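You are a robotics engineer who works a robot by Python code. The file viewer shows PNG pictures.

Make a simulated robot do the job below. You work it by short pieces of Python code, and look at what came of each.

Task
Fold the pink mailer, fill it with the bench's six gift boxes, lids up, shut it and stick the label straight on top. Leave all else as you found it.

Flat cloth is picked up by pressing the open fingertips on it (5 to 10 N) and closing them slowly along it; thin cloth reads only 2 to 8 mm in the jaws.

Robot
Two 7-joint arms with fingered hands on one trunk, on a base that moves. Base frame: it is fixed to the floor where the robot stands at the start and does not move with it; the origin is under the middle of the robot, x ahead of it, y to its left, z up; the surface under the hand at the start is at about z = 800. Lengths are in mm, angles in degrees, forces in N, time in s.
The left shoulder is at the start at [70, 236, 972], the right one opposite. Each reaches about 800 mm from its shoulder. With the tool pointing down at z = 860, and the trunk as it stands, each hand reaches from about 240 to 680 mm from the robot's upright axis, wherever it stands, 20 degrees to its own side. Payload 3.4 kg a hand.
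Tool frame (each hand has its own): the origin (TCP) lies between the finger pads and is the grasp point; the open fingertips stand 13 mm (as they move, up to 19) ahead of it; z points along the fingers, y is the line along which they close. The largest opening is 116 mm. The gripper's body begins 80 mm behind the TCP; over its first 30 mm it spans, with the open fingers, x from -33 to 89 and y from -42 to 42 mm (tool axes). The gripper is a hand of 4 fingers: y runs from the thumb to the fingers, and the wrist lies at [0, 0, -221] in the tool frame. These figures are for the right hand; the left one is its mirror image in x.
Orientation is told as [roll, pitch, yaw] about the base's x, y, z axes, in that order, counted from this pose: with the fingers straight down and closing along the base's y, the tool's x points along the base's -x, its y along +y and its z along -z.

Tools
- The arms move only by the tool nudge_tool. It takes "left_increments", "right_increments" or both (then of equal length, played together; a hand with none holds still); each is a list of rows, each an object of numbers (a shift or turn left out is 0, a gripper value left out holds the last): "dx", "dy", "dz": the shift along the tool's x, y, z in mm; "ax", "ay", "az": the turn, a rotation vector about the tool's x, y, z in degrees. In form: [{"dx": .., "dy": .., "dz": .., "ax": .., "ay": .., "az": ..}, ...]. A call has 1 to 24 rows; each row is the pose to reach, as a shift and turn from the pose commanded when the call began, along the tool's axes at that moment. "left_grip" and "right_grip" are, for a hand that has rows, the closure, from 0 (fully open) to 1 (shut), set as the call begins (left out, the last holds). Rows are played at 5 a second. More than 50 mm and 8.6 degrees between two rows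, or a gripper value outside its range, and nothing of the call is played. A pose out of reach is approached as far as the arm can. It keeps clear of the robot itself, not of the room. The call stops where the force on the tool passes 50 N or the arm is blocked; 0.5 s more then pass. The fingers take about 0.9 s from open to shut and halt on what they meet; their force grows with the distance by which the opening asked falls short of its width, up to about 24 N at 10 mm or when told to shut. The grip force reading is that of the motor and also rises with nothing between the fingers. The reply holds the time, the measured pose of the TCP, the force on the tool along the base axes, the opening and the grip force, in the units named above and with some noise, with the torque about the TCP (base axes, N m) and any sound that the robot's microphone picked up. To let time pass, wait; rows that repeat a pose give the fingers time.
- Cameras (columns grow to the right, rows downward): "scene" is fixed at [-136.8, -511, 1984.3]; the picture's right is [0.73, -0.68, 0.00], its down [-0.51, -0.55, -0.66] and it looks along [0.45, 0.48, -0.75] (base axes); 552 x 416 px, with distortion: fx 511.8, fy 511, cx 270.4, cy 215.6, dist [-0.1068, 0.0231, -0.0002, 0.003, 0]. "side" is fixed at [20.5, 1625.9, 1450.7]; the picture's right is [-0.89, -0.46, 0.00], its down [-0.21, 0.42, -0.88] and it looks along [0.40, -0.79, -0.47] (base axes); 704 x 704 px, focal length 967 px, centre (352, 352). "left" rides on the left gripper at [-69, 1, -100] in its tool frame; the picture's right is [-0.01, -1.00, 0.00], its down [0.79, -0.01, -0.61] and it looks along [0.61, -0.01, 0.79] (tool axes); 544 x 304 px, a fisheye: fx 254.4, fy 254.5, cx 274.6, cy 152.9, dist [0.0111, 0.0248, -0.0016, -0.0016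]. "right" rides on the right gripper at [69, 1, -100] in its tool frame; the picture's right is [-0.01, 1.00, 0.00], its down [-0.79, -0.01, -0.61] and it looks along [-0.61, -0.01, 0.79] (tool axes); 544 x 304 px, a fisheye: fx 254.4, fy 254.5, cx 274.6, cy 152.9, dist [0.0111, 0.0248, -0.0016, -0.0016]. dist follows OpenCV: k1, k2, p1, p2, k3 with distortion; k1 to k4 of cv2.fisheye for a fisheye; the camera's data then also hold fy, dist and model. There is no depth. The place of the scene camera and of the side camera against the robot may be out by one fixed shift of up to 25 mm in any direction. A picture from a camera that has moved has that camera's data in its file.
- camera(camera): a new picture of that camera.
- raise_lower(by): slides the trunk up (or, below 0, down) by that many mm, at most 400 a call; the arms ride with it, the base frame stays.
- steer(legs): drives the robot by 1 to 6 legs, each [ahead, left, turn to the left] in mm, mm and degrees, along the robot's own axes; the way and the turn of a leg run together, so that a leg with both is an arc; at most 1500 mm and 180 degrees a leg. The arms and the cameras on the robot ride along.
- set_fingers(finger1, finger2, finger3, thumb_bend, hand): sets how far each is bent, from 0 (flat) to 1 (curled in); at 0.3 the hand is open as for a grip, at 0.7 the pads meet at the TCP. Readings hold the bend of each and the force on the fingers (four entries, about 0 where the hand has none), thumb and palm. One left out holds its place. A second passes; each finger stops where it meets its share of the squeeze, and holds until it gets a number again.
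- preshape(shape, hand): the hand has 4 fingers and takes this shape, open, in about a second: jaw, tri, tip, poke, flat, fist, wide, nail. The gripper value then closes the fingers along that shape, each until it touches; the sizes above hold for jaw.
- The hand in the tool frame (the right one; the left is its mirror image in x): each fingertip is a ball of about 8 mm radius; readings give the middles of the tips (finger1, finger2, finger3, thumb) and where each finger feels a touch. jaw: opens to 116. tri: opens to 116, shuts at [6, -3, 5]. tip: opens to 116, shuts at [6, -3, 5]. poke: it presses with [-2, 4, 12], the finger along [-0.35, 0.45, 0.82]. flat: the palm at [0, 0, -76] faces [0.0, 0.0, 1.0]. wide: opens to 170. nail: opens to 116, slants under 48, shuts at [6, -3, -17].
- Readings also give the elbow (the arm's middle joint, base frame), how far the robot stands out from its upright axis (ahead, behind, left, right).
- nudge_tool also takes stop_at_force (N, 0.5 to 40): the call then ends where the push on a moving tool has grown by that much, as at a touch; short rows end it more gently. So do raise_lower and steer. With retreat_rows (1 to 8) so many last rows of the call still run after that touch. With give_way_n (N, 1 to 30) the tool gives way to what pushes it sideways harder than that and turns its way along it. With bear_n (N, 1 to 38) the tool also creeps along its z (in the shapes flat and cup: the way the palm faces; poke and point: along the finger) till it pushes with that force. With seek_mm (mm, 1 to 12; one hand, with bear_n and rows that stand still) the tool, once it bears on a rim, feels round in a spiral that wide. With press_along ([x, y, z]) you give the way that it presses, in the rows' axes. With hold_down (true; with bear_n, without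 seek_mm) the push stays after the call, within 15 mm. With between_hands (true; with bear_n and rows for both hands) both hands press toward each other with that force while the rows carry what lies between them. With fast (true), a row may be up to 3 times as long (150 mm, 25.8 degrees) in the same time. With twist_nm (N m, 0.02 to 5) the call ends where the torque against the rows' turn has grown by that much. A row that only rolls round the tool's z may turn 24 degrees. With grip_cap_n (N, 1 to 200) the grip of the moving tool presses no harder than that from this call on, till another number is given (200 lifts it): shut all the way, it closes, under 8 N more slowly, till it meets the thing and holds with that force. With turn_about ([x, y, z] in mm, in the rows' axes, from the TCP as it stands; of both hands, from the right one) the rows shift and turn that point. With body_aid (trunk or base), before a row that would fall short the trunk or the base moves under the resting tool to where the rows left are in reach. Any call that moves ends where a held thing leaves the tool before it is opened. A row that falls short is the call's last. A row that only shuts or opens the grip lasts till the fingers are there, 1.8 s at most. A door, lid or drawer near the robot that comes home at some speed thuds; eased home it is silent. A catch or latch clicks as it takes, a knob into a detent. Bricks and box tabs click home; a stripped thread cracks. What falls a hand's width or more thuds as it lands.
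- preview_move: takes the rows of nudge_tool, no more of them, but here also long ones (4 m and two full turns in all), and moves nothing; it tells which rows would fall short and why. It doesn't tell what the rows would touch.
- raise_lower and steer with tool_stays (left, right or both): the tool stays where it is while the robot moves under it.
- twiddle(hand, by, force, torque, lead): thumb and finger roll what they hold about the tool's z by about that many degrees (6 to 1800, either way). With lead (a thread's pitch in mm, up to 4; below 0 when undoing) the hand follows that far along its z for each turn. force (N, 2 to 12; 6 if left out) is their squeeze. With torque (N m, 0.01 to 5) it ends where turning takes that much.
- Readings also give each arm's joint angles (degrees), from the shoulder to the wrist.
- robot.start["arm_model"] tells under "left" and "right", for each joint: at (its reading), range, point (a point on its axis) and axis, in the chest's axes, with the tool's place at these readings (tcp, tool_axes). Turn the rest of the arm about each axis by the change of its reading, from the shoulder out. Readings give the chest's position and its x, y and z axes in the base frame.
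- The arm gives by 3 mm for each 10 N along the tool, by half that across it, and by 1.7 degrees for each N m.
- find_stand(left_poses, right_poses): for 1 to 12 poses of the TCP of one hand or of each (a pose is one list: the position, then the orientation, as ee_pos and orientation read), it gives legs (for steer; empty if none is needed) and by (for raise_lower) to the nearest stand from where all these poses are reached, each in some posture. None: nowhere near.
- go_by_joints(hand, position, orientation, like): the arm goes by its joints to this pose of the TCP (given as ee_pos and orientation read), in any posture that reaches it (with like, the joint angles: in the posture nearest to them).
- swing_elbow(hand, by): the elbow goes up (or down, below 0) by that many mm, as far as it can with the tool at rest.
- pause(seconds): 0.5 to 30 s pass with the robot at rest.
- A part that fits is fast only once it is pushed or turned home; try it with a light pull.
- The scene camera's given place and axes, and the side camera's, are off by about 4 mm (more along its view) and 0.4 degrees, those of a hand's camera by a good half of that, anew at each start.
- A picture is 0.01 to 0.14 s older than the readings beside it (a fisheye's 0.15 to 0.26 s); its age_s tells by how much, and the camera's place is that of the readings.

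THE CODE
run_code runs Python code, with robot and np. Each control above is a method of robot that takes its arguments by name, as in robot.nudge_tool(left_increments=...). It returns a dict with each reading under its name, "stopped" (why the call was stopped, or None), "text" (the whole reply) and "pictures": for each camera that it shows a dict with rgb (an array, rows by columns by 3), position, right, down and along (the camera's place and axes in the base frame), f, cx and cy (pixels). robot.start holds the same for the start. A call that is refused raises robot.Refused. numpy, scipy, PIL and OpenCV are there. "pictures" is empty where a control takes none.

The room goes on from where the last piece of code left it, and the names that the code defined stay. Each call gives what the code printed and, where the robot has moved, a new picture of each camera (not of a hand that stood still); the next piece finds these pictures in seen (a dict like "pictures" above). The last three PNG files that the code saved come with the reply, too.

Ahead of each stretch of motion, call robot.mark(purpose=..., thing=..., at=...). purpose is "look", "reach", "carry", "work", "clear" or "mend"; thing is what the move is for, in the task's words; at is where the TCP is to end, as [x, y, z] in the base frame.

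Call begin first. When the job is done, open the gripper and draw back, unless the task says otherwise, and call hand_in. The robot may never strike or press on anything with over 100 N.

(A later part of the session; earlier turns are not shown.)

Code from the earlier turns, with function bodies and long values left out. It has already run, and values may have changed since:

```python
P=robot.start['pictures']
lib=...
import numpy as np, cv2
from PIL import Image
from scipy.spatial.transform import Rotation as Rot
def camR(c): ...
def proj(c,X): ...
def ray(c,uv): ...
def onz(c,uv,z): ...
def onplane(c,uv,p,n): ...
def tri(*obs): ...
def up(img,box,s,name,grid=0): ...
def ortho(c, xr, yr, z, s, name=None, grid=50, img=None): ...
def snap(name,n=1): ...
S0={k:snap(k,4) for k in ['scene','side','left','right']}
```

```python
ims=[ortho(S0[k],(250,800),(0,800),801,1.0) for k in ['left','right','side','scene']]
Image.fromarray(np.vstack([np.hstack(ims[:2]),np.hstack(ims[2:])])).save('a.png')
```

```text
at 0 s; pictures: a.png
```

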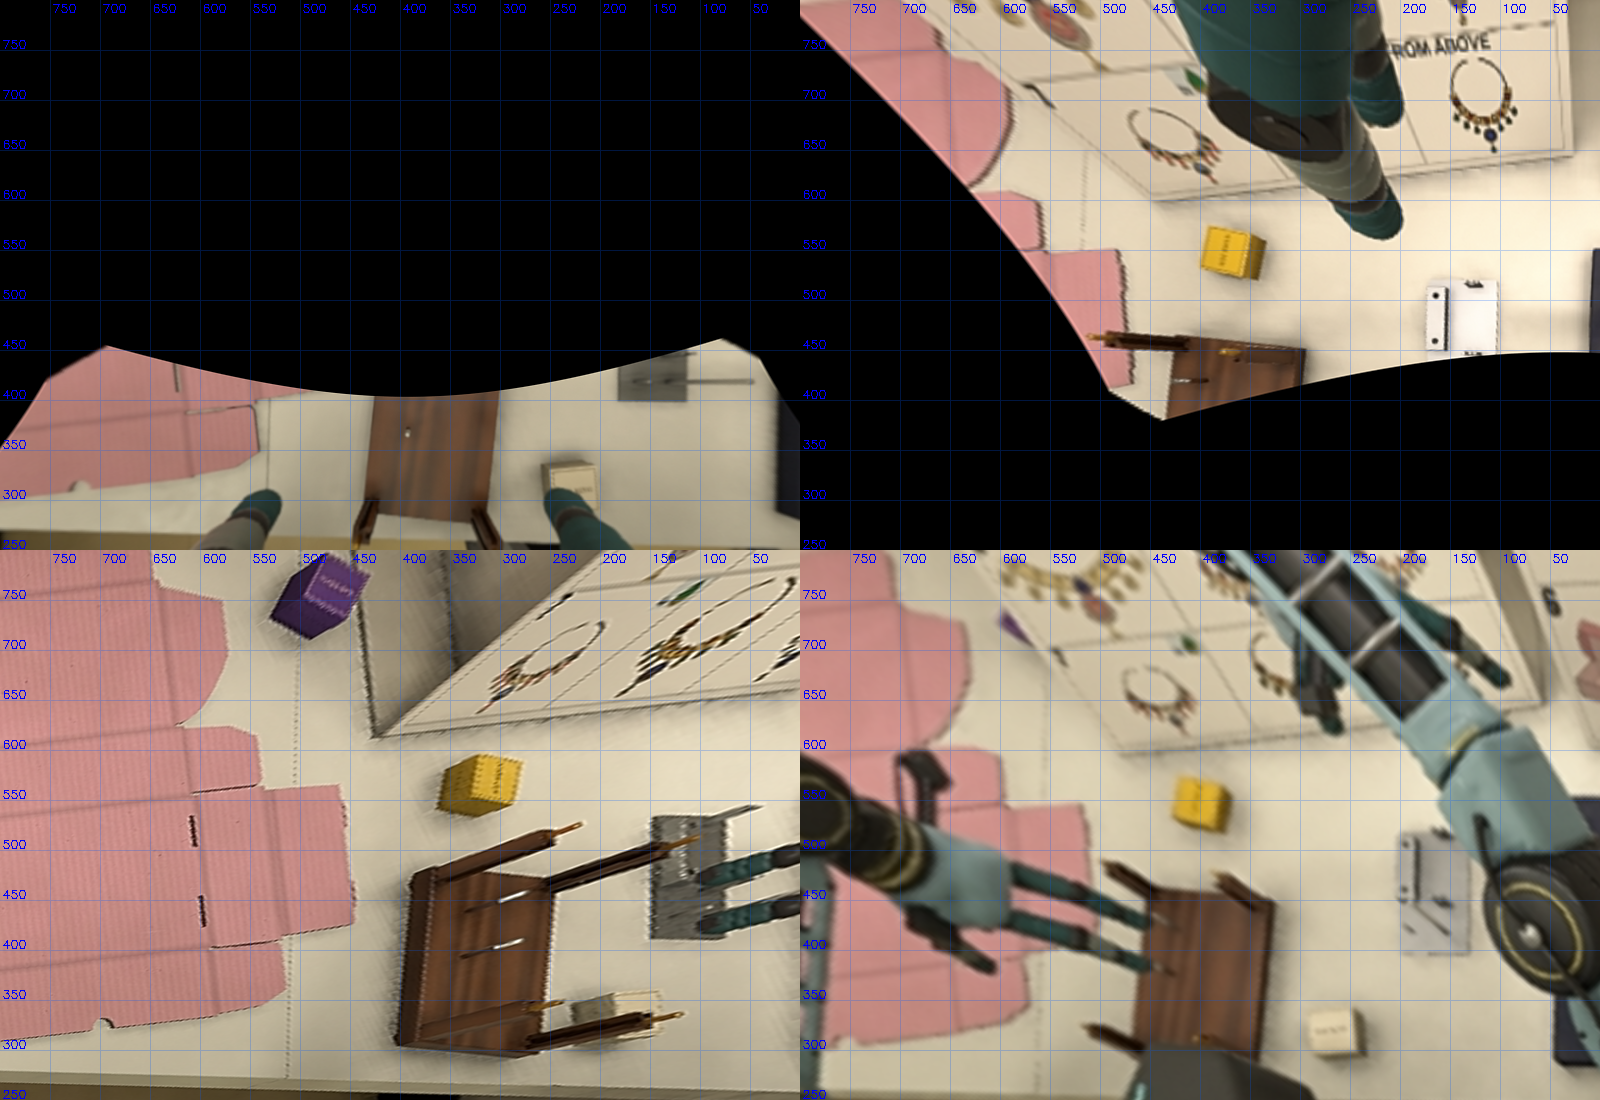

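```python
lib2=r'''
from scipy.optimize import least_squares
AM=robot.start['arm_model']
R0=np.diag([-1.,1,-1])
def o2R(o): return Rot.from_euler('xyz',o,degrees=True).as_matrix()@R0
def R2o(R): return Rot.from_matrix(R@R0.T).as_euler('xyz',degrees=True)
def rv(a,deg): 
    a=np.asarray(a,float); return Rot.from_rotvec(a/np.linalg.norm(a)*np.radians(deg)).as_matrix()
def _rod(a,t):
    K=np.array([[0,-a[2],a[1]],[a[2],0,-a[0]],[-a[1],a[0],0]]); return np.eye(3)+np.sin(t)*K+(1-np.cos(t))*K@K
def fk(h,q,full=False):
    m=AM[h]; R=np.eye(3); t=np.zeros(3); pts=[]; axs=[]
    for i in range(7):
        p=np.array(m['point'][i]); a=np.array(m['axis'][i]); a=a/np.linalg.norm(a)
        pts.append(R@p+t); axs.append(R@a)
        Ri=_rod(a,np.radians(q[i]-m['at'][i])); t=R@(p-Ri@p)+t; R=R@Ri
    P=R@np.array(m['tcp'])+t; T=R@np.array(m['tool_axes']).T
    return (P,T,np.array(pts),np.array(axs)) if full else (P,T)
def ik(h,P,T,q0,it=80,center=0.02):
    rg=np.array(AM[h]['range']); q=np.array(q0,float); mid=rg.mean(1); half=(rg[:,1]-rg[:,0])/2
    for k in range(it):
        p,R,pts,axs=fk(h,q,True)
        e=np.r_[(P-p)/200,Rot.from_matrix(T@R.T).as_rotvec()]
        J=np.vstack([np.cross(axs,p-pts).T/200,axs.T])
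        Ji=J.T@np.linalg.inv(J@J.T+1e-3*np.eye(6))
        dq=Ji@e
        if k<it-10:
            g=-((q-mid)/half)**5*center*10
            dq+=(np.eye(7)-Ji@J)@g
        n=np.abs(dq).max()
        if n>.3: dq*=.3/n
        q=np.clip(q+np.degrees(dq),rg[:,0]+1,rg[:,1]-1)
    p,R=fk(h,q)
    err=np.linalg.norm(P-p)+np.degrees(np.linalg.norm(Rot.from_matrix(T@R.T).as_rotvec()))
    return q,err,float(np.min(np.minimum(q-rg[:,0],rg[:,1]-q)))
'''
open('lib2.py','w').write(lib2); exec(lib2)
up(S0['scene']['rgb'],(70,80,300,280),6,'a.png',10)
for h in ['left','right']:
    p,R,pts,axs=fk(h,np.zeros(7),True); print(h,p.round(),R.round(2),pts.round(),axs.round(2),sep='\n')
```

```text
left
[  70.  236. -798.]
[[-0.  1.  0.]
 [ 1.  0.  0.]
 [ 0.  0. -1.]]
[[  68.  167.    1.]
 [  68.  234.    1.]
 [  68.  234.  -81.]
 [  97.  235. -273.]
 [  69.  235. -370.]
 [  69.  235. -576.]
 [  69.  235. -631.]]
[[ 0. -1. -0.]
 [ 1.  0.  0.]
 [-0. -0.  1.]
 [ 0. -1. -0.]
 [-0. -0.  1.]
 [ 0. -1. -0.]
 [-0. -0.  1.]]
right
[  70. -236. -799.]
[[ 0.  1.  0.]
 [ 1. -0.  0.]
 [ 0.  0. -1.]]
[[  68. -171.   -0.]
 [  68. -238.   -0.]
 [  68. -238.  -82.]
 [  97. -237. -274.]
 [  69. -237. -371.]
 [  69. -237. -577.]
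 [  69. -237. -632.]]
[[ 0. -1. -0.]
 [-1.  0. -0.]
 [ 0.  0. -1.]
 [-0. -1. -0.]
 [ 0.  0. -1.]
 [-0. -1. -0.]
 [ 0.  0. -1.]]
at 0 s; pictures: a.png
```

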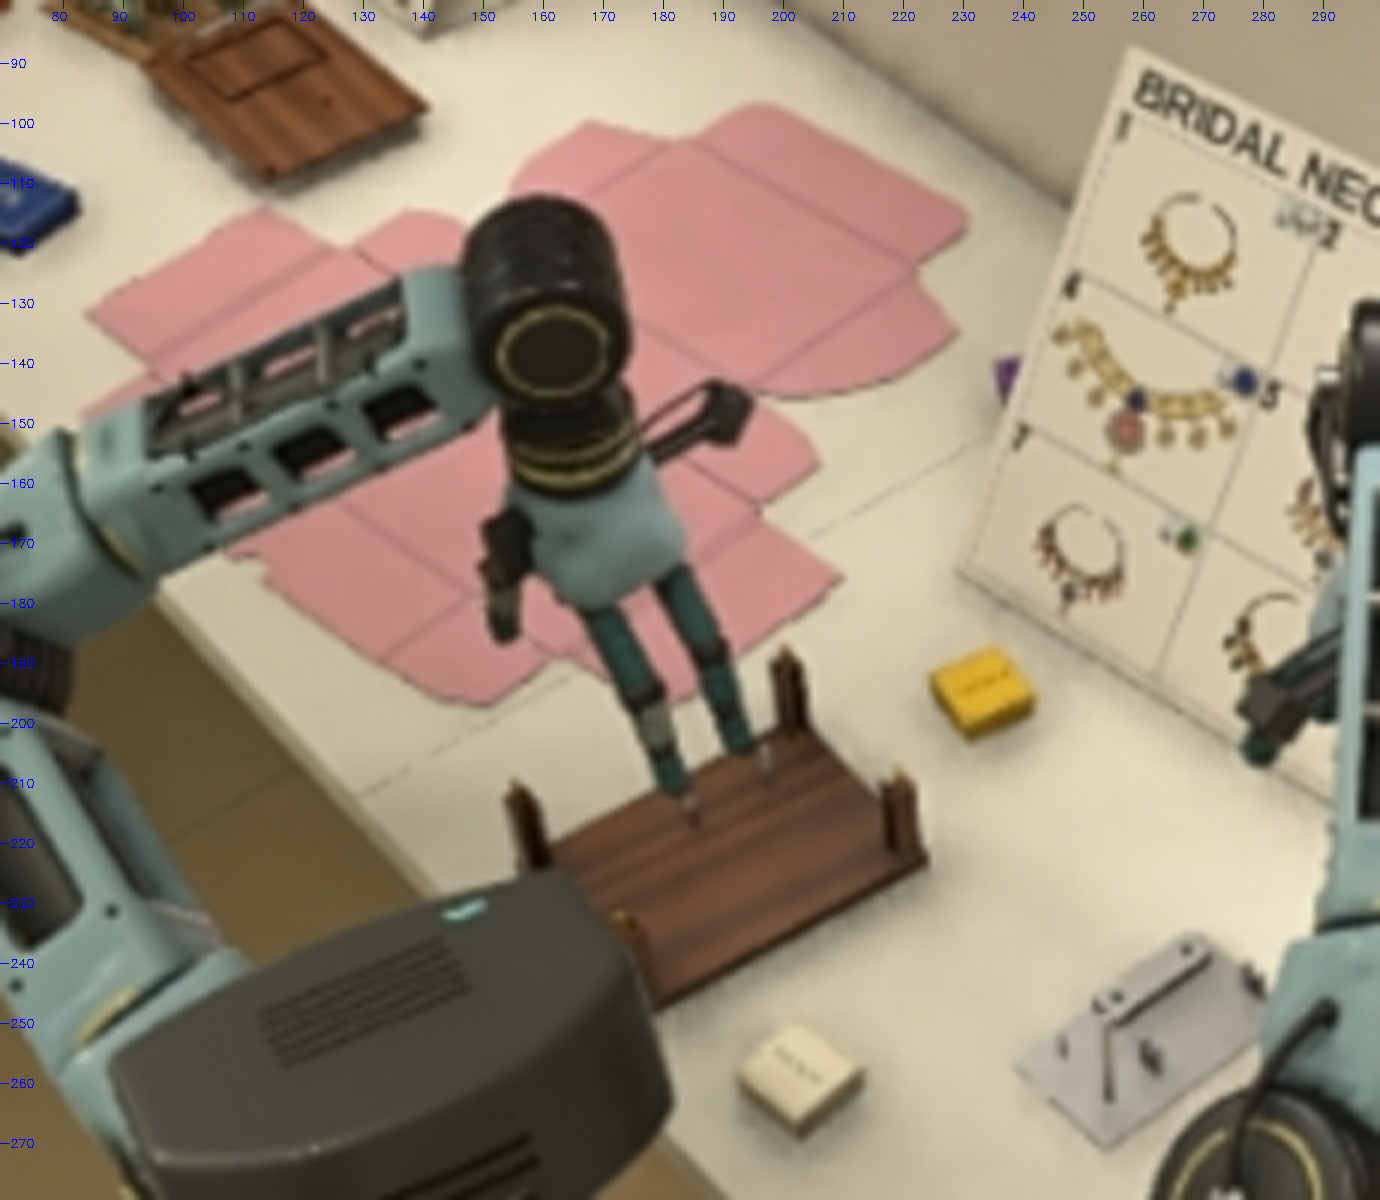

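```python
def px(X,Y,s,ox=0,oy=0): return (ox+X/s-.5,oy+Y/s-.5)
L_=lambda X,Y:px(X,Y,3); Rr=lambda X,Y:px(X,Y,6,300,0); Sd=lambda X,Y:px(X,Y,3,60,290); Sd2=lambda X,Y:px(X,Y,4,380,0); Sc=lambda X,Y:px(X,Y,6,70,80)
obs={ # name:(z above table or None, {cam:uv})
'A':(2,{'left':L_(222,119),'side':Sd(1177,324)}),
'C':(2,{'left':L_(394,188),'side':Sd(1341,301),'scene':Sc(484,707)}),
'D':(2,{'left':L_(276,267),'side':Sd(1328,353),'scene':Sc(381,662)}),
'E':(2,{'left':L_(191,71),'side':Sd(1128,320)}),
'H':(2,{'right':Rr(1412,150),'side':Sd(1243,177)}),
'I':(2,{'right':Rr(1305,574),'side':Sd(968,131),'scene':Sc(845,577)}),
'K':(2,{'right':Rr(1381,717),'side':Sd(803,180),'scene':Sc(797,415)}),
'J':(2,{'right':Rr(1430,600),'side':Sd(893,198),'scene':Sc(821,463)}),
'W':(2,{'right':Rr(1305,1018),'side':Sd(527,150),'scene':Sc(960,331)}),
'W2':(2,{'side':Sd(145,514),'scene':Sc(590,121)}),
'LI':(2,{'side':Sd(477,771),'scene':Sc(263,206)}),
'LH':(2,{'side':Sd(854,866),'scene':Sc(83,316)}),
'F':(1,{'left':L_(1386,89),'side':Sd2(665,1110),'scene':Sc(1015,1068)}),
'G':(1,{'left':L_(1505,126),'side':Sd2(712,1054),'scene':Sc(1108,1150)}),
'P1':(None,{'left':L_(670,408),'side':Sd2(748,1220),'scene':Sc(516,783)}),
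'P2':(None,{'left':L_(1026,442),'side':Sd2(858,1119),'scene':Sc(622,915)}),
'P3':(None,{'right':Rr(1446,330),'side':Sd2(346,1123),'scene':Sc(787,650)}),
'P4':(None,{'right':Rr(1190,188),'side':Sd2(470,1033),'scene':Sc(899,768)}),
}
names=list(obs); cams=['left','right','side','scene']
def adj(c,d):
    c=dict(c); c['position']=c['position']+d[:3]; R=Rot.from_rotvec(np.radians(d[3:])).as_matrix()
    for k in ['right','down','along']: c[k]=R@c[k]
    return c
X0=np.array([tri(*[(S0[k],uv) for k,uv in obs[n][1].items()])[0] for n in names])
def res(p):
    d=p[:24].reshape(4,6); zt=p[24]; X=p[25:].reshape(-1,3); r=[]
    cs={k:adj(S0[k],d[i]) for i,k in enumerate(cams)}
    for n,x in zip(names,X):
        z,o=obs[n]
        if z is not None: r.append((x[2]-zt-z)/0.3)
        for k,uv in o.items(): r+=list((proj(cs[k],x)-uv)/0.7)
    r+=list(d[:2,:3].ravel()/2)+list(d[:2,3:].ravel()/.25)+list(d[2:,:3].ravel()/15)+list(d[2:,3:].ravel()/.4)
    r.append((zt-800)/3)
    return np.array(r)
s=least_squares(res,np.r_[np.zeros(24),800,X0.ravel()],loss='soft_l1')
print(s.x[:24].reshape(4,6).round(2),s.x[24],s.cost)
for n,x in zip(names,s.x[25:].reshape(-1,3)): print(n,x.round(1))
DC={k:s.x[:24].reshape(4,6)[i] for i,k in enumerate(cams)}
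ortho(adj(S0['side'],DC['side']),(250,900),(400,1100),802,2,'a.png',grid=50);
```

```text
[[  0.37  -1.14   0.86  -0.02   0.02  -0.05]
 [ -0.33   1.07   0.41   0.1    0.2    0.11]
 [ -7.21   9.54 -13.56  -0.09   0.09   0.06]
 [  4.78  -5.97  -8.34  -0.34   0.07  -0.33]] 797.3671772468477 72.93429937298016
A [388.5 615.2 799.4]
C [345.7 542.5 799.3]
D [323.4 608.7 799.4]
E [409.1 624.2 799.5]
H [413.6 472.9 799.3]
I [549.4 490.  799.3]
K [596.6 572.7 799.4]
J [551.4 567.8 799.3]
W [729.1 607.  799.5]
W2 [690.7 933.3 799.3]
LI [ 489.3 1003.1  799.4]
LH [353.  986.9 799.4]
F [399.4 177.  798.3]
G [398.9 109.  798.4]
P1 [300.2 426.6 873. ]
P2 [289.2 323.8 872.8]
P3 [454.4 410.  871.9]
P4 [442.7 306.7 871.3]
at 0 s; pictures: a.png
```

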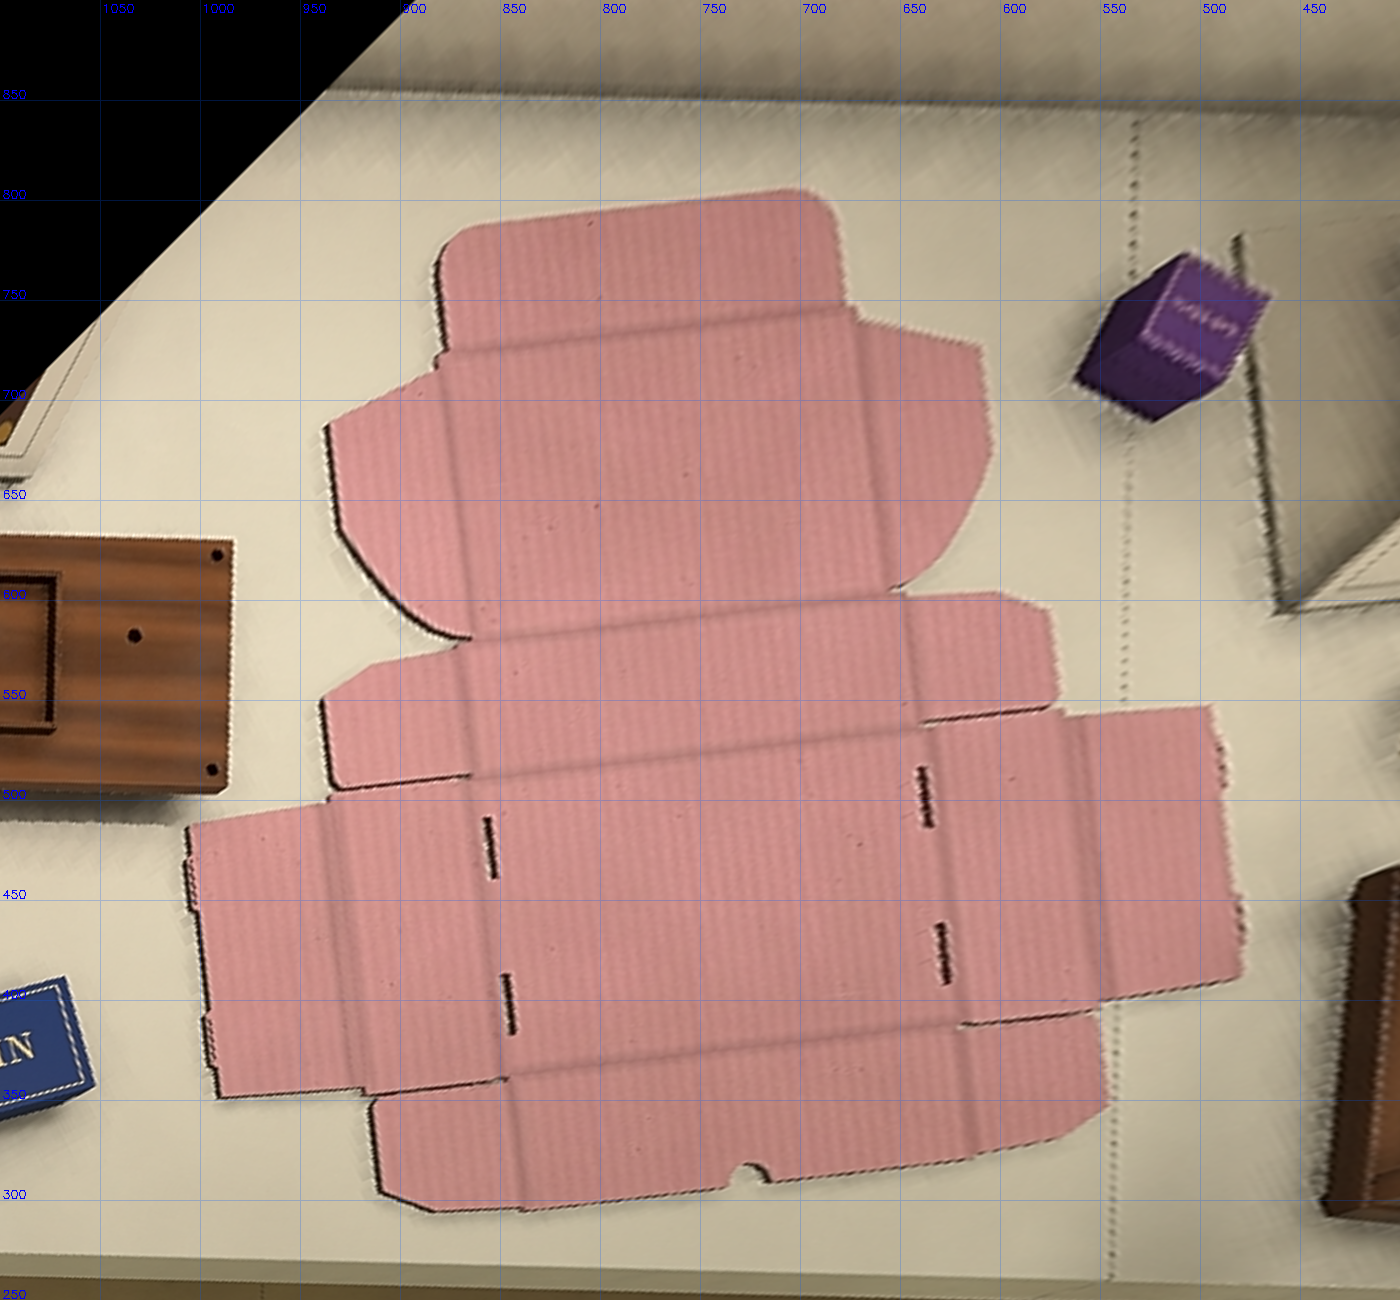

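```python
rng=np.random.default_rng(0)
def best(h,P,T,branch=None,n=6):
    rg=np.array(AM[h]['range']); out=None
    for i in range(n):
        sg=1 if h=='left' else -1
        q0=np.array([20,50,30*sg,90,0,70*branch,0])+rng.normal(0,1,7)*[20,20,30,10,70,10,70]
        q,e,m=ik(h,P,T,np.clip(q0,rg[:,0]+2,rg[:,1]-2),it=50)
        if np.sign(q[5])!=branch: continue
        sc=m if e<1 else -e
        if out is None or sc>out[0]: out=(sc,q)
    return out
import time
t0=time.time()
poses={'front':([-125,-40,10],[0,0,90]),'hold':([0,-50,13],[0,0,90]),'wing':([250,-150,10],[0,0,0]),'side':([0,-245,10],[0,0,0]),'top':([0,-117,150],[0,0,0]),'rim':([0,-100,60],[0,0,0])}
for d,hh in [(400,300),(400,400),(440,300),(440,400)]:
    print('d',d,'h',hh)
    for n,(p,o) in poses.items():
        P=np.array(p,float)+[d,0,-hh]
        rr=[best('right',P,o2R(o),b,3) for b in (1,-1)]
        print('  ',n,[None if r is None else (round(r[0]),r[1].round().astype(int).tolist()) for r in rr])
print(time.time()-t0)
```

```text
d 400 h 300
   front [(13, [102, 22, -114, 131, -93, 68, 106]), (13, [82, 28, -98, 131, 77, -86, -76])]
   hold [(36, [91, 27, -103, 108, -93, 78, 81]), (30, [82, 28, -93, 108, 81, -85, -100])]
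   wing [(-12, [82, -3, -80, 10, -102, 84, 103]), (-13, [81, -6, -49, 7, 47, -85, -79])]
   side [(24, [58, 64, -67, 120, -105, 91, 143]), (23, [55, 63, -64, 120, 74, -92, -37])]
   top [(11, [114, 41, -103, 115, -72, 86, 161]), (23, [104, 42, -92, 115, 102, -92, -17])]
   rim [(6, [80, 39, -83, 115, -96, 94, 166]), (-160, [20, -22, -10, 116, -46, -114, -105])]
d 400 h 400
   front [(22, [69, 27, -106, 122, -120, 80, 101]), (-74, [-29, -22, -28, 122, -41, -103, 171])]
   hold [(38, [81, 24, -109, 100, -103, 69, 80]), (33, [65, 26, -92, 100, 65, -82, -104])]
   wing [(-35, [72, -7, -69, 3, -116, 73, 100]), (-35, [64, -1, -42, 23, 35, -81, -75])]
   side [(32, [45, 59, -69, 112, -117, 81, 140]), (31, [38, 57, -61, 112, 60, -84, -41])]
   top [(8, [84, 42, -89, 116, -95, 90, 164]), (26, [85, 42, -90, 116, 85, -89, -16])]
   rim [(-31, [6, -22, -11, 110, 154, 114, 91]), (28, [67, 37, -86, 110, 69, -87, -17])]
d 440 h 300
   front [(20, [86, 28, -100, 124, -99, 82, 97]), (20, [80, 29, -95, 124, 78, -87, -84])]
   hold [(33, [86, 25, -97, 98, -95, 82, 73]), (29, [81, 26, -91, 98, 81, -86, -107])]
   wing [(-47, [84, 6, -95, 27, -88, 78, 111]), (-50, [82, -8, -13, 3, 10, -83, -81])]
   side [(26, [68, 59, -76, 110, -102, 89, 140]), (27, [70, 59, -79, 110, 78, -88, -40])]
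   top [(17, [113, 37, -104, 105, -72, 86, 155]), (23, [104, 38, -94, 105, 102, -92, -23])]
   rim [(12, [92, 35, -95, 105, -90, 86, 160]), (25, [85, 36, -88, 105, 86, -90, -21])]
d 440 h 400
   front [(29, [73, 26, -107, 115, -114, 76, 95]), (17, [40, 26, -76, 115, 46, -98, -100])]
   hold [(40, [73, 23, -99, 90, -106, 75, 71]), (32, [64, 23, -87, 90, 66, -83, -112])]
   wing [(-63, [70, 6, -79, 28, -108, 71, 111]), (-71, [73, -7, -34, 3, 26, -74, -80])]
   side [(33, [48, 53, -68, 102, -116, 82, 136]), (34, [50, 54, -71, 102, 65, -81, -44])]
   top [(14, [84, 39, -88, 106, -95, 89, 158]), (25, [83, 39, -87, 106, 84, -90, -22])]
   rim [(15, [70, 34, -87, 100, -108, 85, 157]), (26, [63, 33, -80, 100, 68, -89, -25])]
8.033181190490723
at 0 s; pictures: none, as the robot has not moved
```

```python
sc=adj(S0['scene'],DC['scene'])
up(sc['rgb'],(20,200,330,416),4,'a.png',20)
up(S0['left']['rgb'],(300,110,544,304),5,'b.png',20)
up(S0['side']['rgb'],(540,380,704,704),3,'c.png',20)
for uv in [(200,308),(222,350),(235,385)]:
    print(uv,[onz(sc,uv,z).round() for z in (900,1030)])
```

```text
(200, 308) [array([184.,  64., 900.]), array([ 146.,   -6., 1030.])]
(222, 350) [array([152., -57., 900.]), array([ 118., -113., 1030.])]
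(235, 385) [array([ 119., -141.,  900.]), array([  89., -186., 1030.])]
at 0 s; pictures: a.png, b.png, c.png
```

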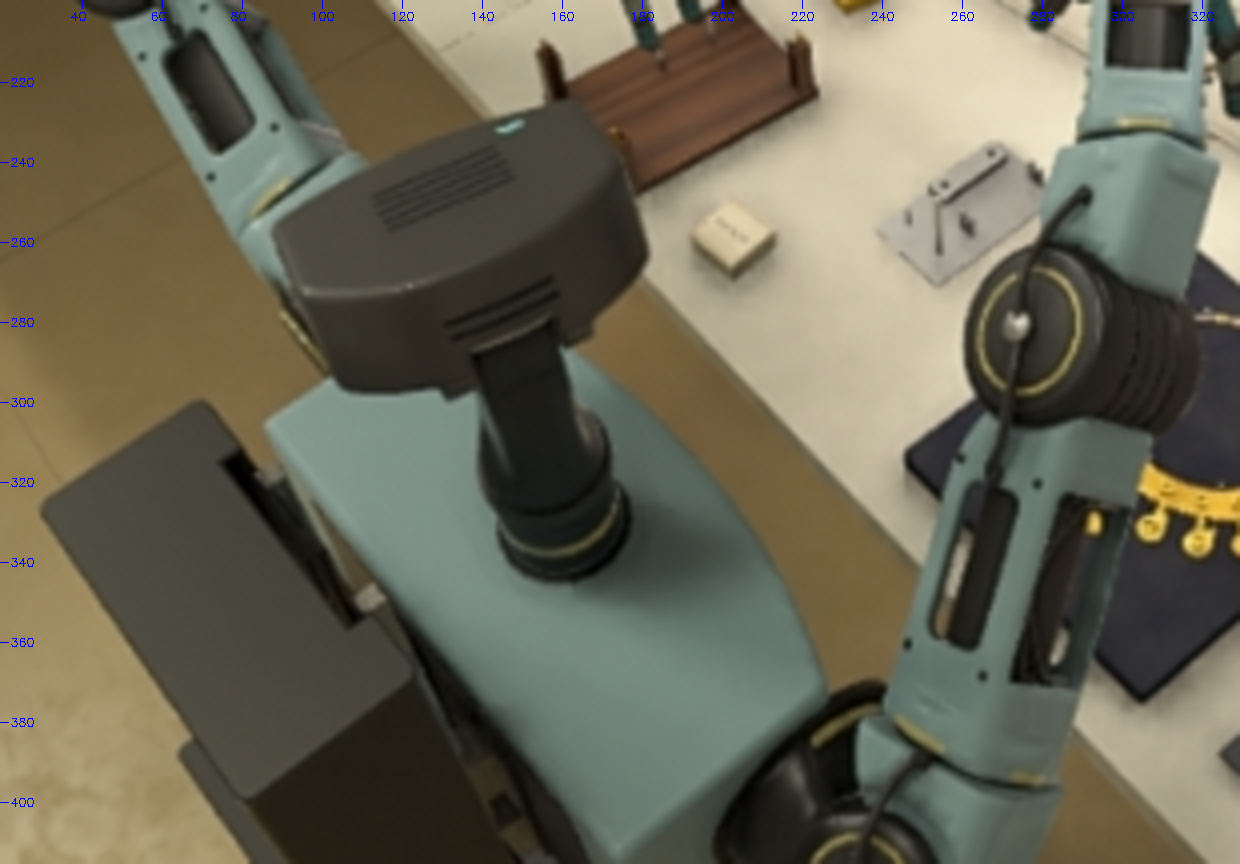

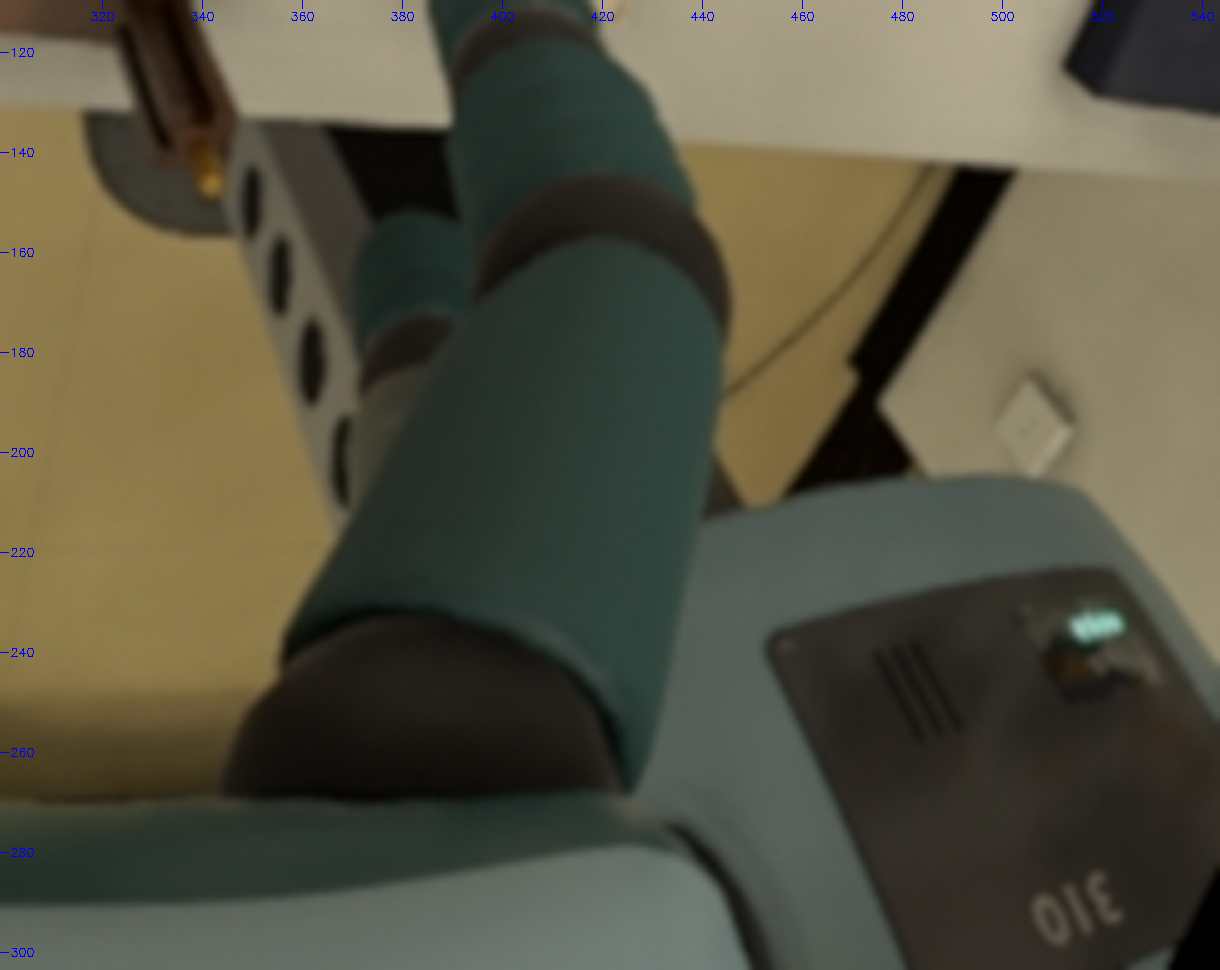

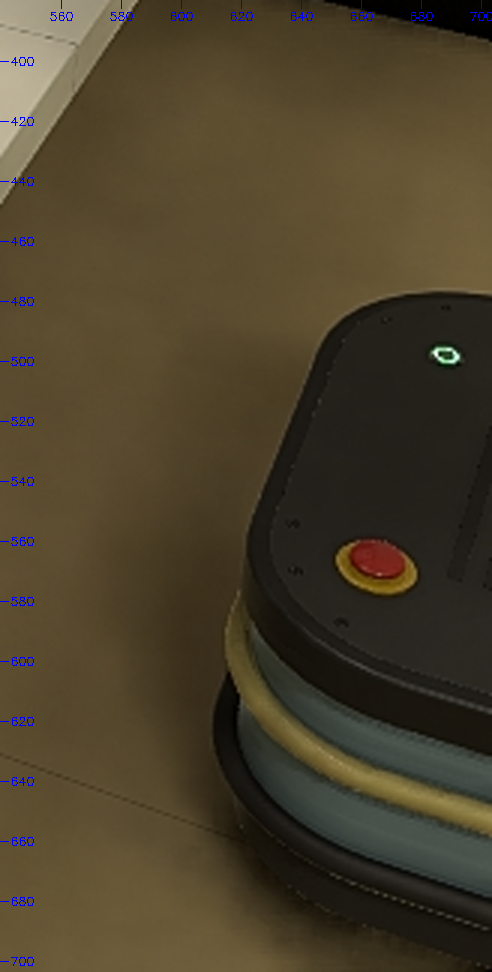

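```python
ST=dict(robot.start)
def keep(r,show=True):
    global ST
    ST=dict(ST); ST.update({k:v for k,v in r.items()})
    if show:
        s='t=%s stop=%s'%(r.get('t'),r.get('stopped'))
        for h in ['left','right']:
            if h+'_ee_pos' in r: s+='\n  %s pos %s ori %s F %s w %s gf %s'%(h[0],r[h+'_ee_pos'],r[h+'_orientation'],r[h+'_force'],r[h+'_gripper_width'],r[h+'_finger_force'])
        print(s)
    return r
robot.mark(purpose='reach',thing='pink mailer',at=[450,738,900])
r=keep(robot.raise_lower(by=150))
r=keep(robot.steer(legs=[[60,692,6.8]]))
print(r['text'])
```

```text
t=2.4 stop=None
  l pos [348.3, 385.0, 1097.4] ori [-0.1, 0.1, 0.0] F [0.3, 0.7, 0.4] w 115.7 gf 0.2
  r pos [499.9, 31.1, 1180.0] ori [-0.1, 0.1, 0.0] F [-0.1, 0.4, 0.1] w 116.0 gf 0.1
t=7.1 stop=None
  l pos [322.7, 1113.4, 1098.7] ori [-0.1, 0.1, 6.6] F [1.0, 1.0, -0.3] w 115.7 gf 0.0
  r pos [515.9, 778.8, 1180.8] ori [-0.1, 0.2, 6.5] F [0.2, -0.1, 0.8] w 116.0 gf 0.0
t: 7.1
left_ee_pos: [322.7, 1113.4, 1098.7]
left_orientation: [-0.1, 0.1, 6.6]
left_force: [1.0, 1.0, -0.3]
left_torque: [-0.01, 0.03, 0.01]
left_gripper_width: 115.7
left_finger_force: 0.0
left_shape: jaw
left_bend: [0.3, 0.3, 0.3, 0.3]
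left_finger forces: [0.0, 0.1, 0.0, 0.0, 0.0, 0.0]
left_fingertips: [[-18.8, 66.4, 5.9], [18.5, 66.5, 5.1], [19.2, -65.6, 5.2], [-18.9, -66.2, 5.1]]
left_joint angles: [6.9, 105.1, 22.1, 112.3, 116.4, -109.8, 119.1]
left_elbow: [51.1, 1192.6, 1205.9]
right_ee_pos: [515.9, 778.8, 1180.8]
right_orientation: [-0.1, 0.2, 6.5]
right_force: [0.2, -0.1, 0.8]
right_torque: [0.02, -0.01, 0.01]
right_gripper_width: 116.0
right_finger_force: 0.0
right_shape: jaw
right_bend: [0.3, 0.3, 0.3, 0.3]
right_finger forces: [0.0, 0.0, 0.0, 0.1, 0.1, 0.0]
right_fingertips: [[18.9, 66.3, 4.6], [-18.7, 65.8, 4.8], [-19.2, -65.8, 4.9], [18.4, -65.6, 5.2]]
right_joint angles: [126.6, -15.5, -103.8, 23.5, -53.6, 112.9, 132.1]
right_elbow: [314.6, 585.8, 1269.7]
trunk travel left (down, up): [-629.0, 311.0]
robot x, y, heading: [22.6, 689.0, 6.5]
stands out: [551.0, 263.0, 571.0, 298.0]
chest position: [24.2, 693.4, 1121.6]
chest axes: [[0.9935, 0.1137, -0.0023], [-0.1137, 0.9935, -0.0024], [0.0021, 0.0027, 1.0]]
at 7 s; pictures: scene, right, left, side
```

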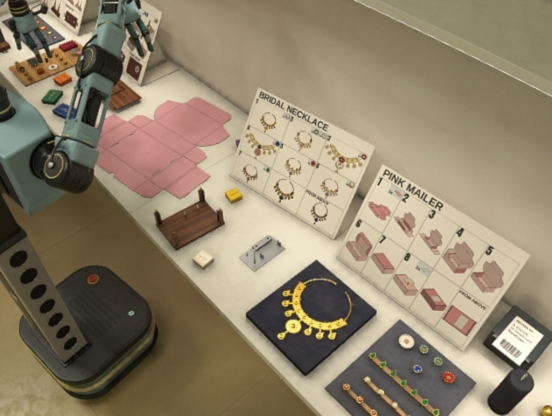

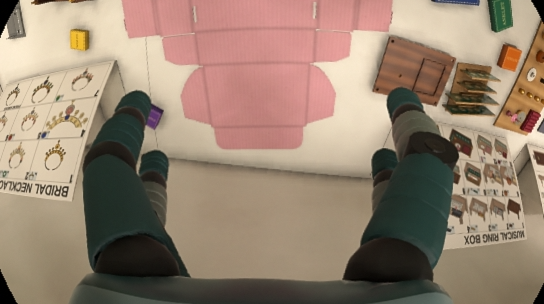

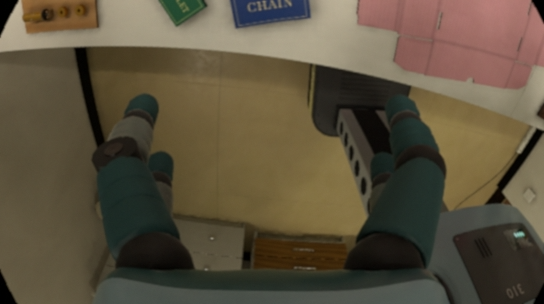

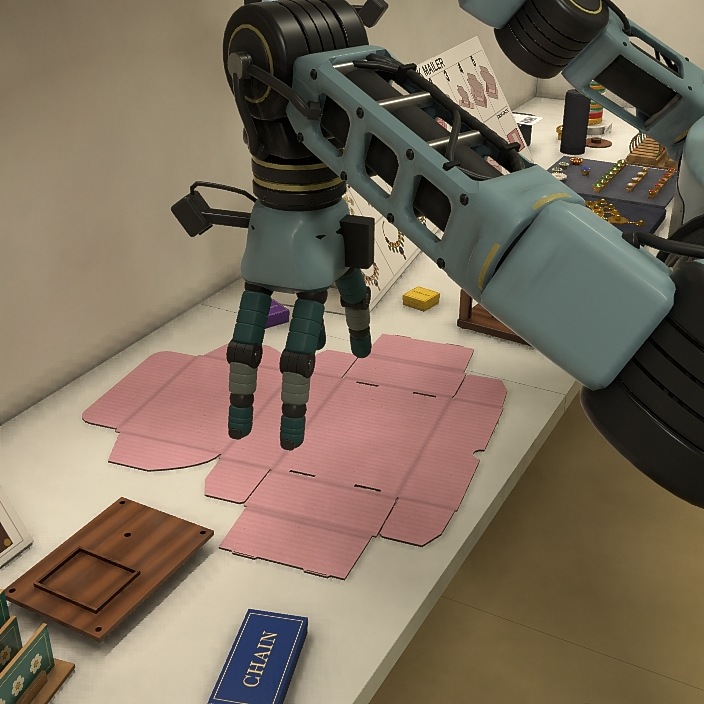

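```python
S1={k:snap(k,6) for k in ['scene','side','left','right']}
up(S1['side']['rgb'],(210,270,390,460),7,'a.png',10)
a=ortho(S1['right'],(250,900),(400,1100),800,2,None,grid=50)
b=ortho(S1['left'],(250,900),(400,1100),800,2,None,grid=50)
a[1000:]=b[1000:]
Image.fromarray(a).save('b.png')
ortho(adj(S1['scene'],DC['scene']),(250,900),(400,1100),800,2,'c.png',grid=50);
```

```text
at 7 s; pictures: a.png, b.png, c.png
```

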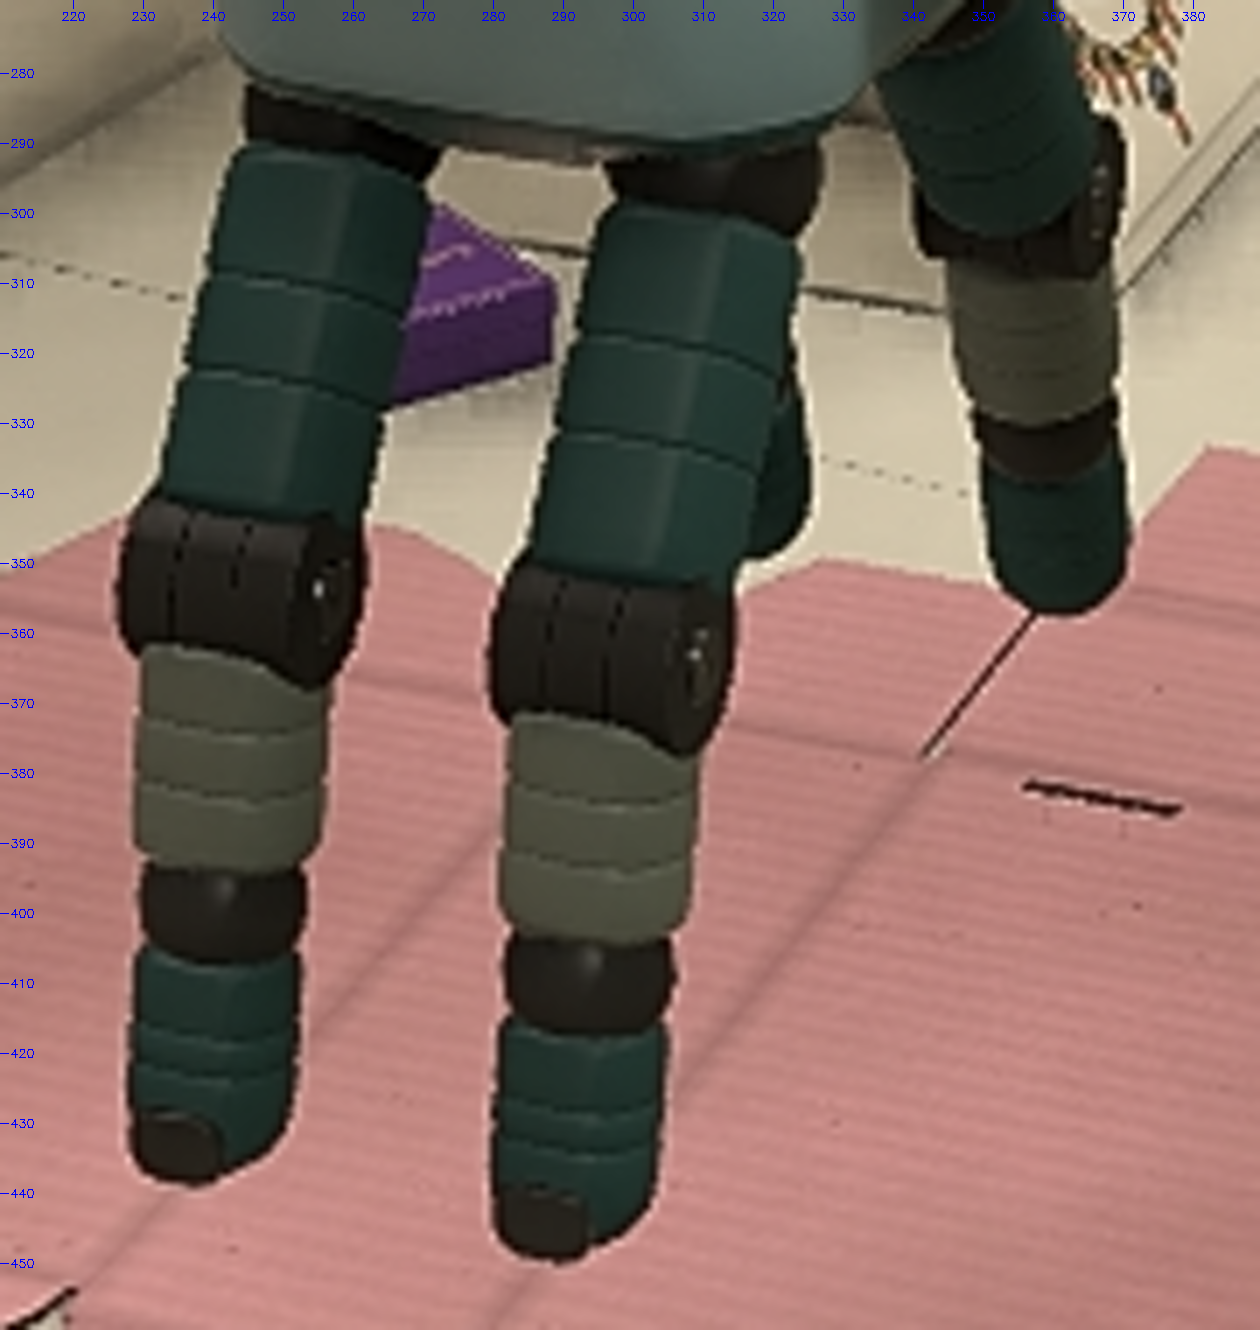

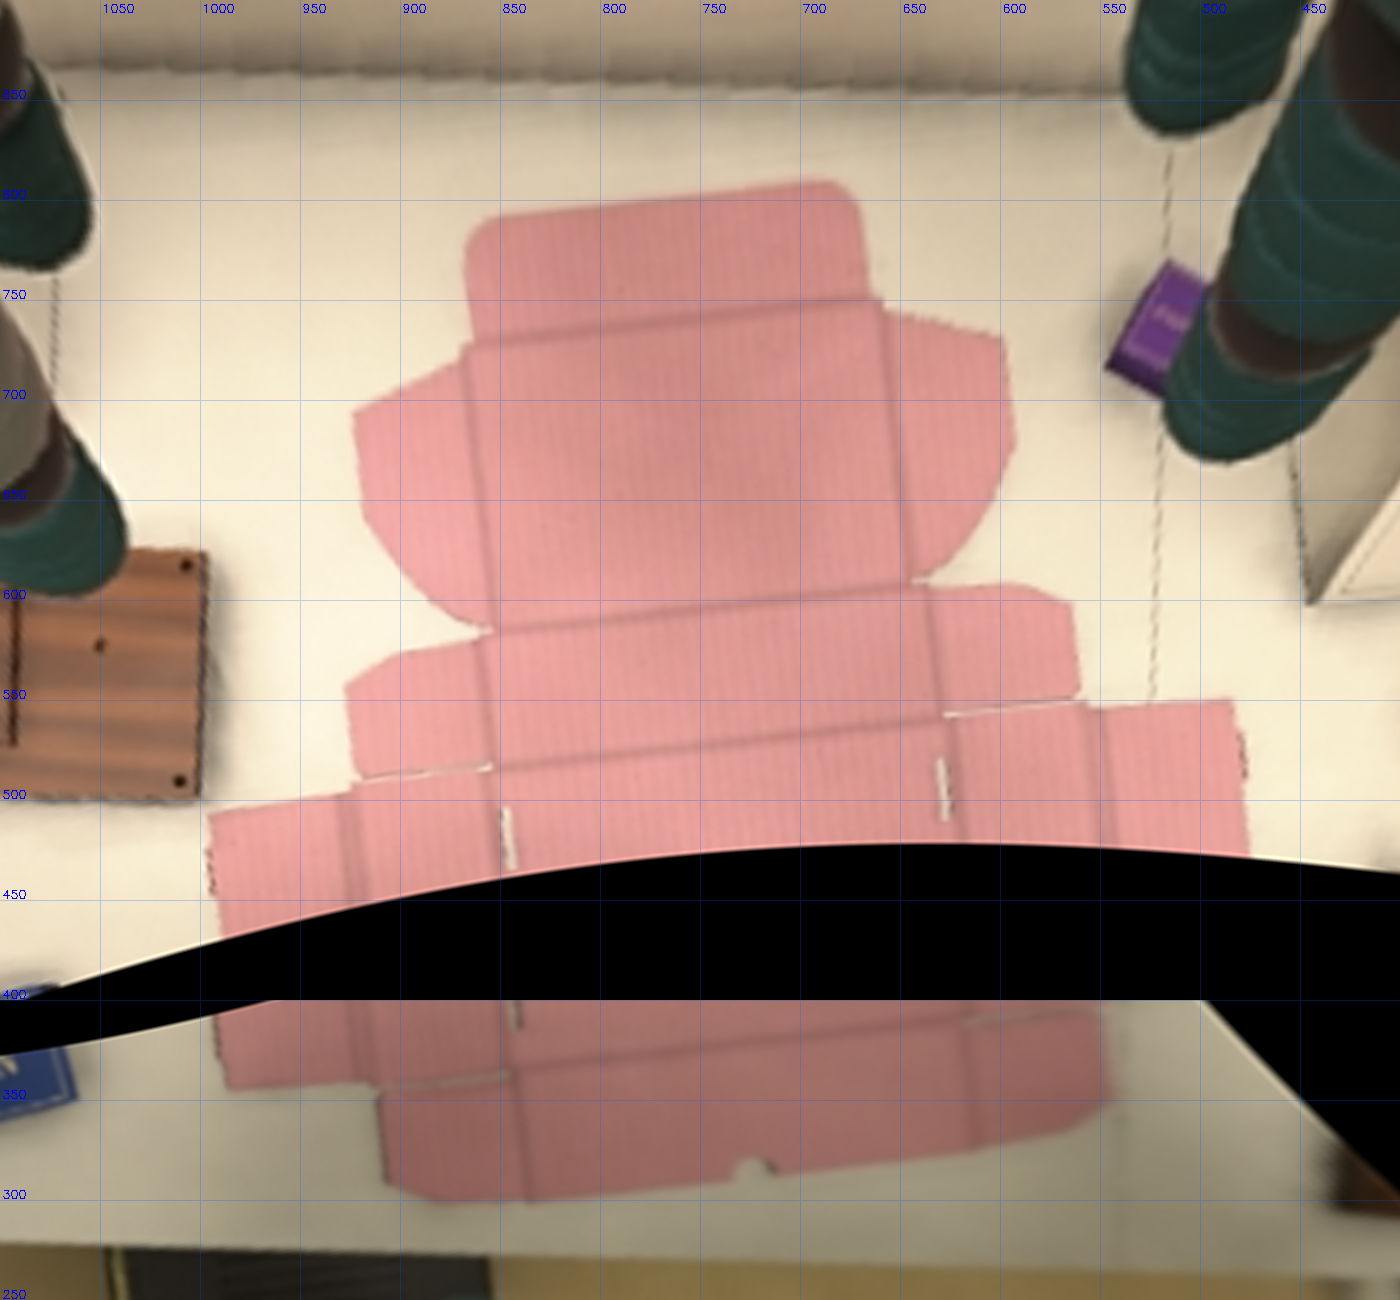

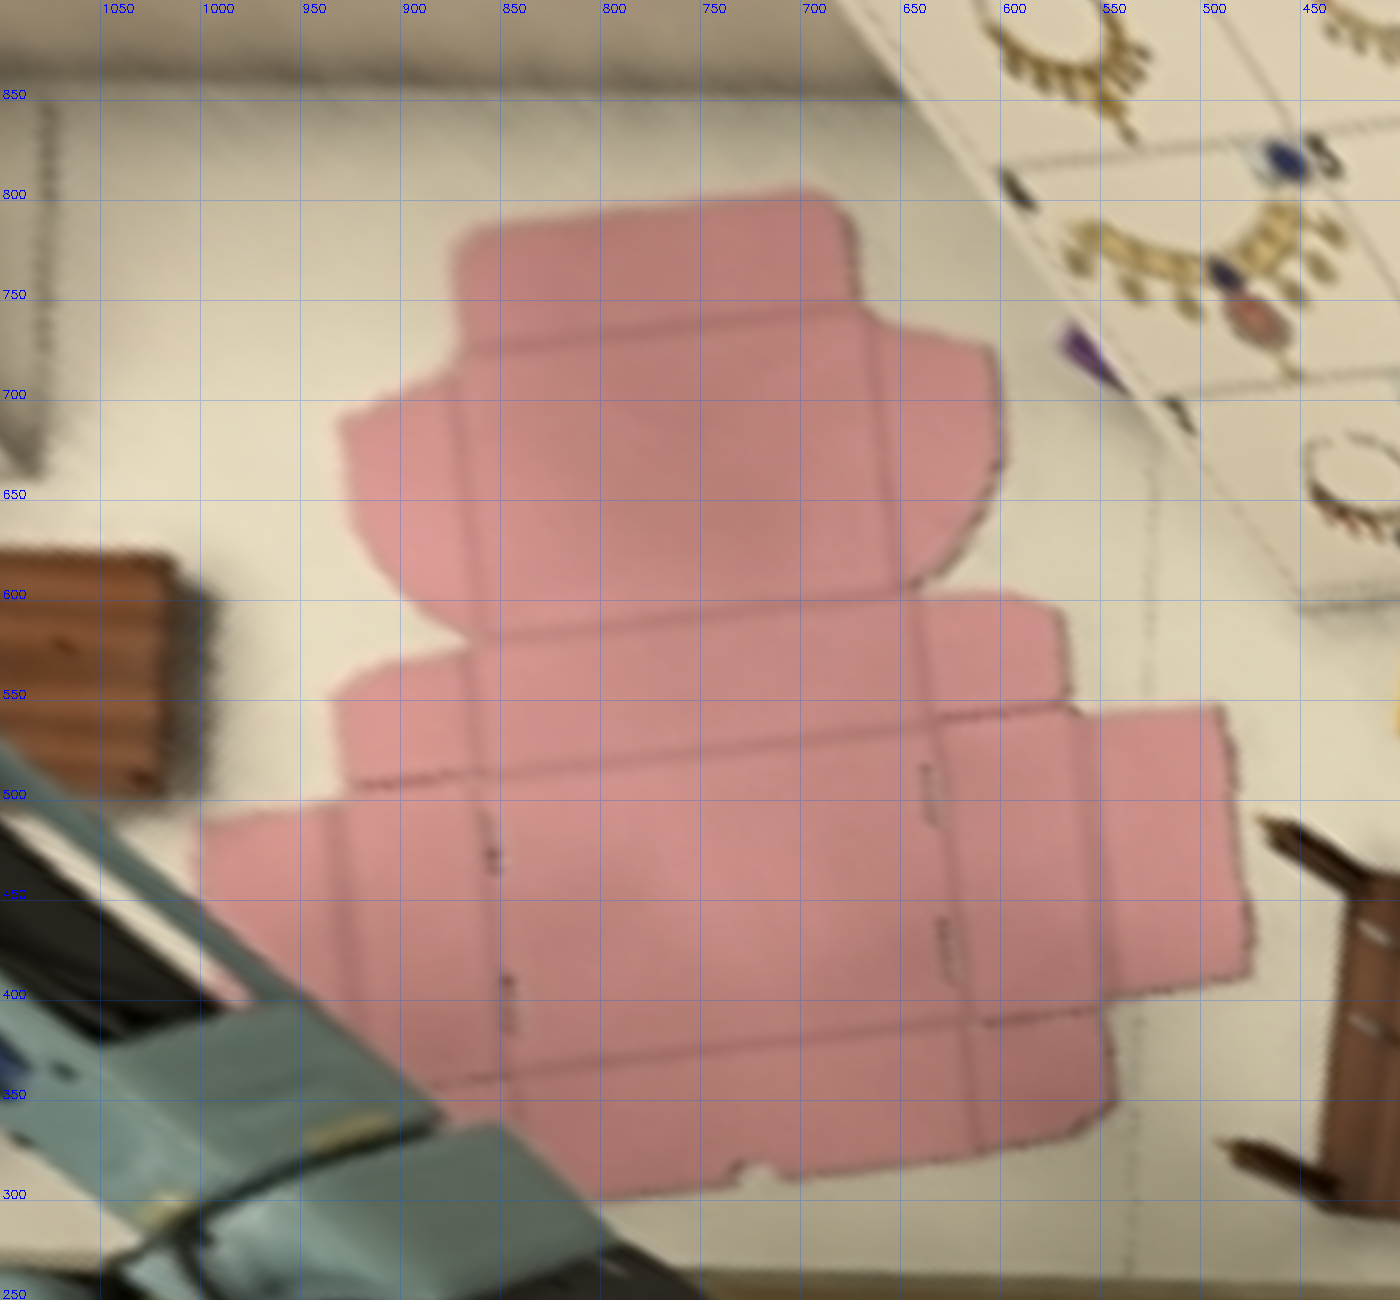

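```python
class Fr:
    def __init__(s,x,y,yaw,z=798.): s.o=np.array([x,y,z],float); s.yaw=yaw; s.R=rv([0,0,1],yaw)
    def w(s,p): return np.asarray(p,float)@s.R.T+s.o
    def l(s,P): return (np.asarray(P,float)-s.o)@s.R
    def cam(s,c):
        c=dict(c); c['position']=s.l(c['position'])
        for k in ['right','down','along']: c[k]=np.asarray(c[k])@s.R
        return c
B=Fr(449,738,6.7)
ortho(B.cam(adj(S1['side'],DC['side'])),(-170,380),(-290,290),2,2.6,'a.png',grid=20);
ortho(B.cam(S1['right']),(-30,380),(-290,290),2,2.6,'b.png',grid=20);
```

```text
at 7 s; pictures: a.png, b.png
```

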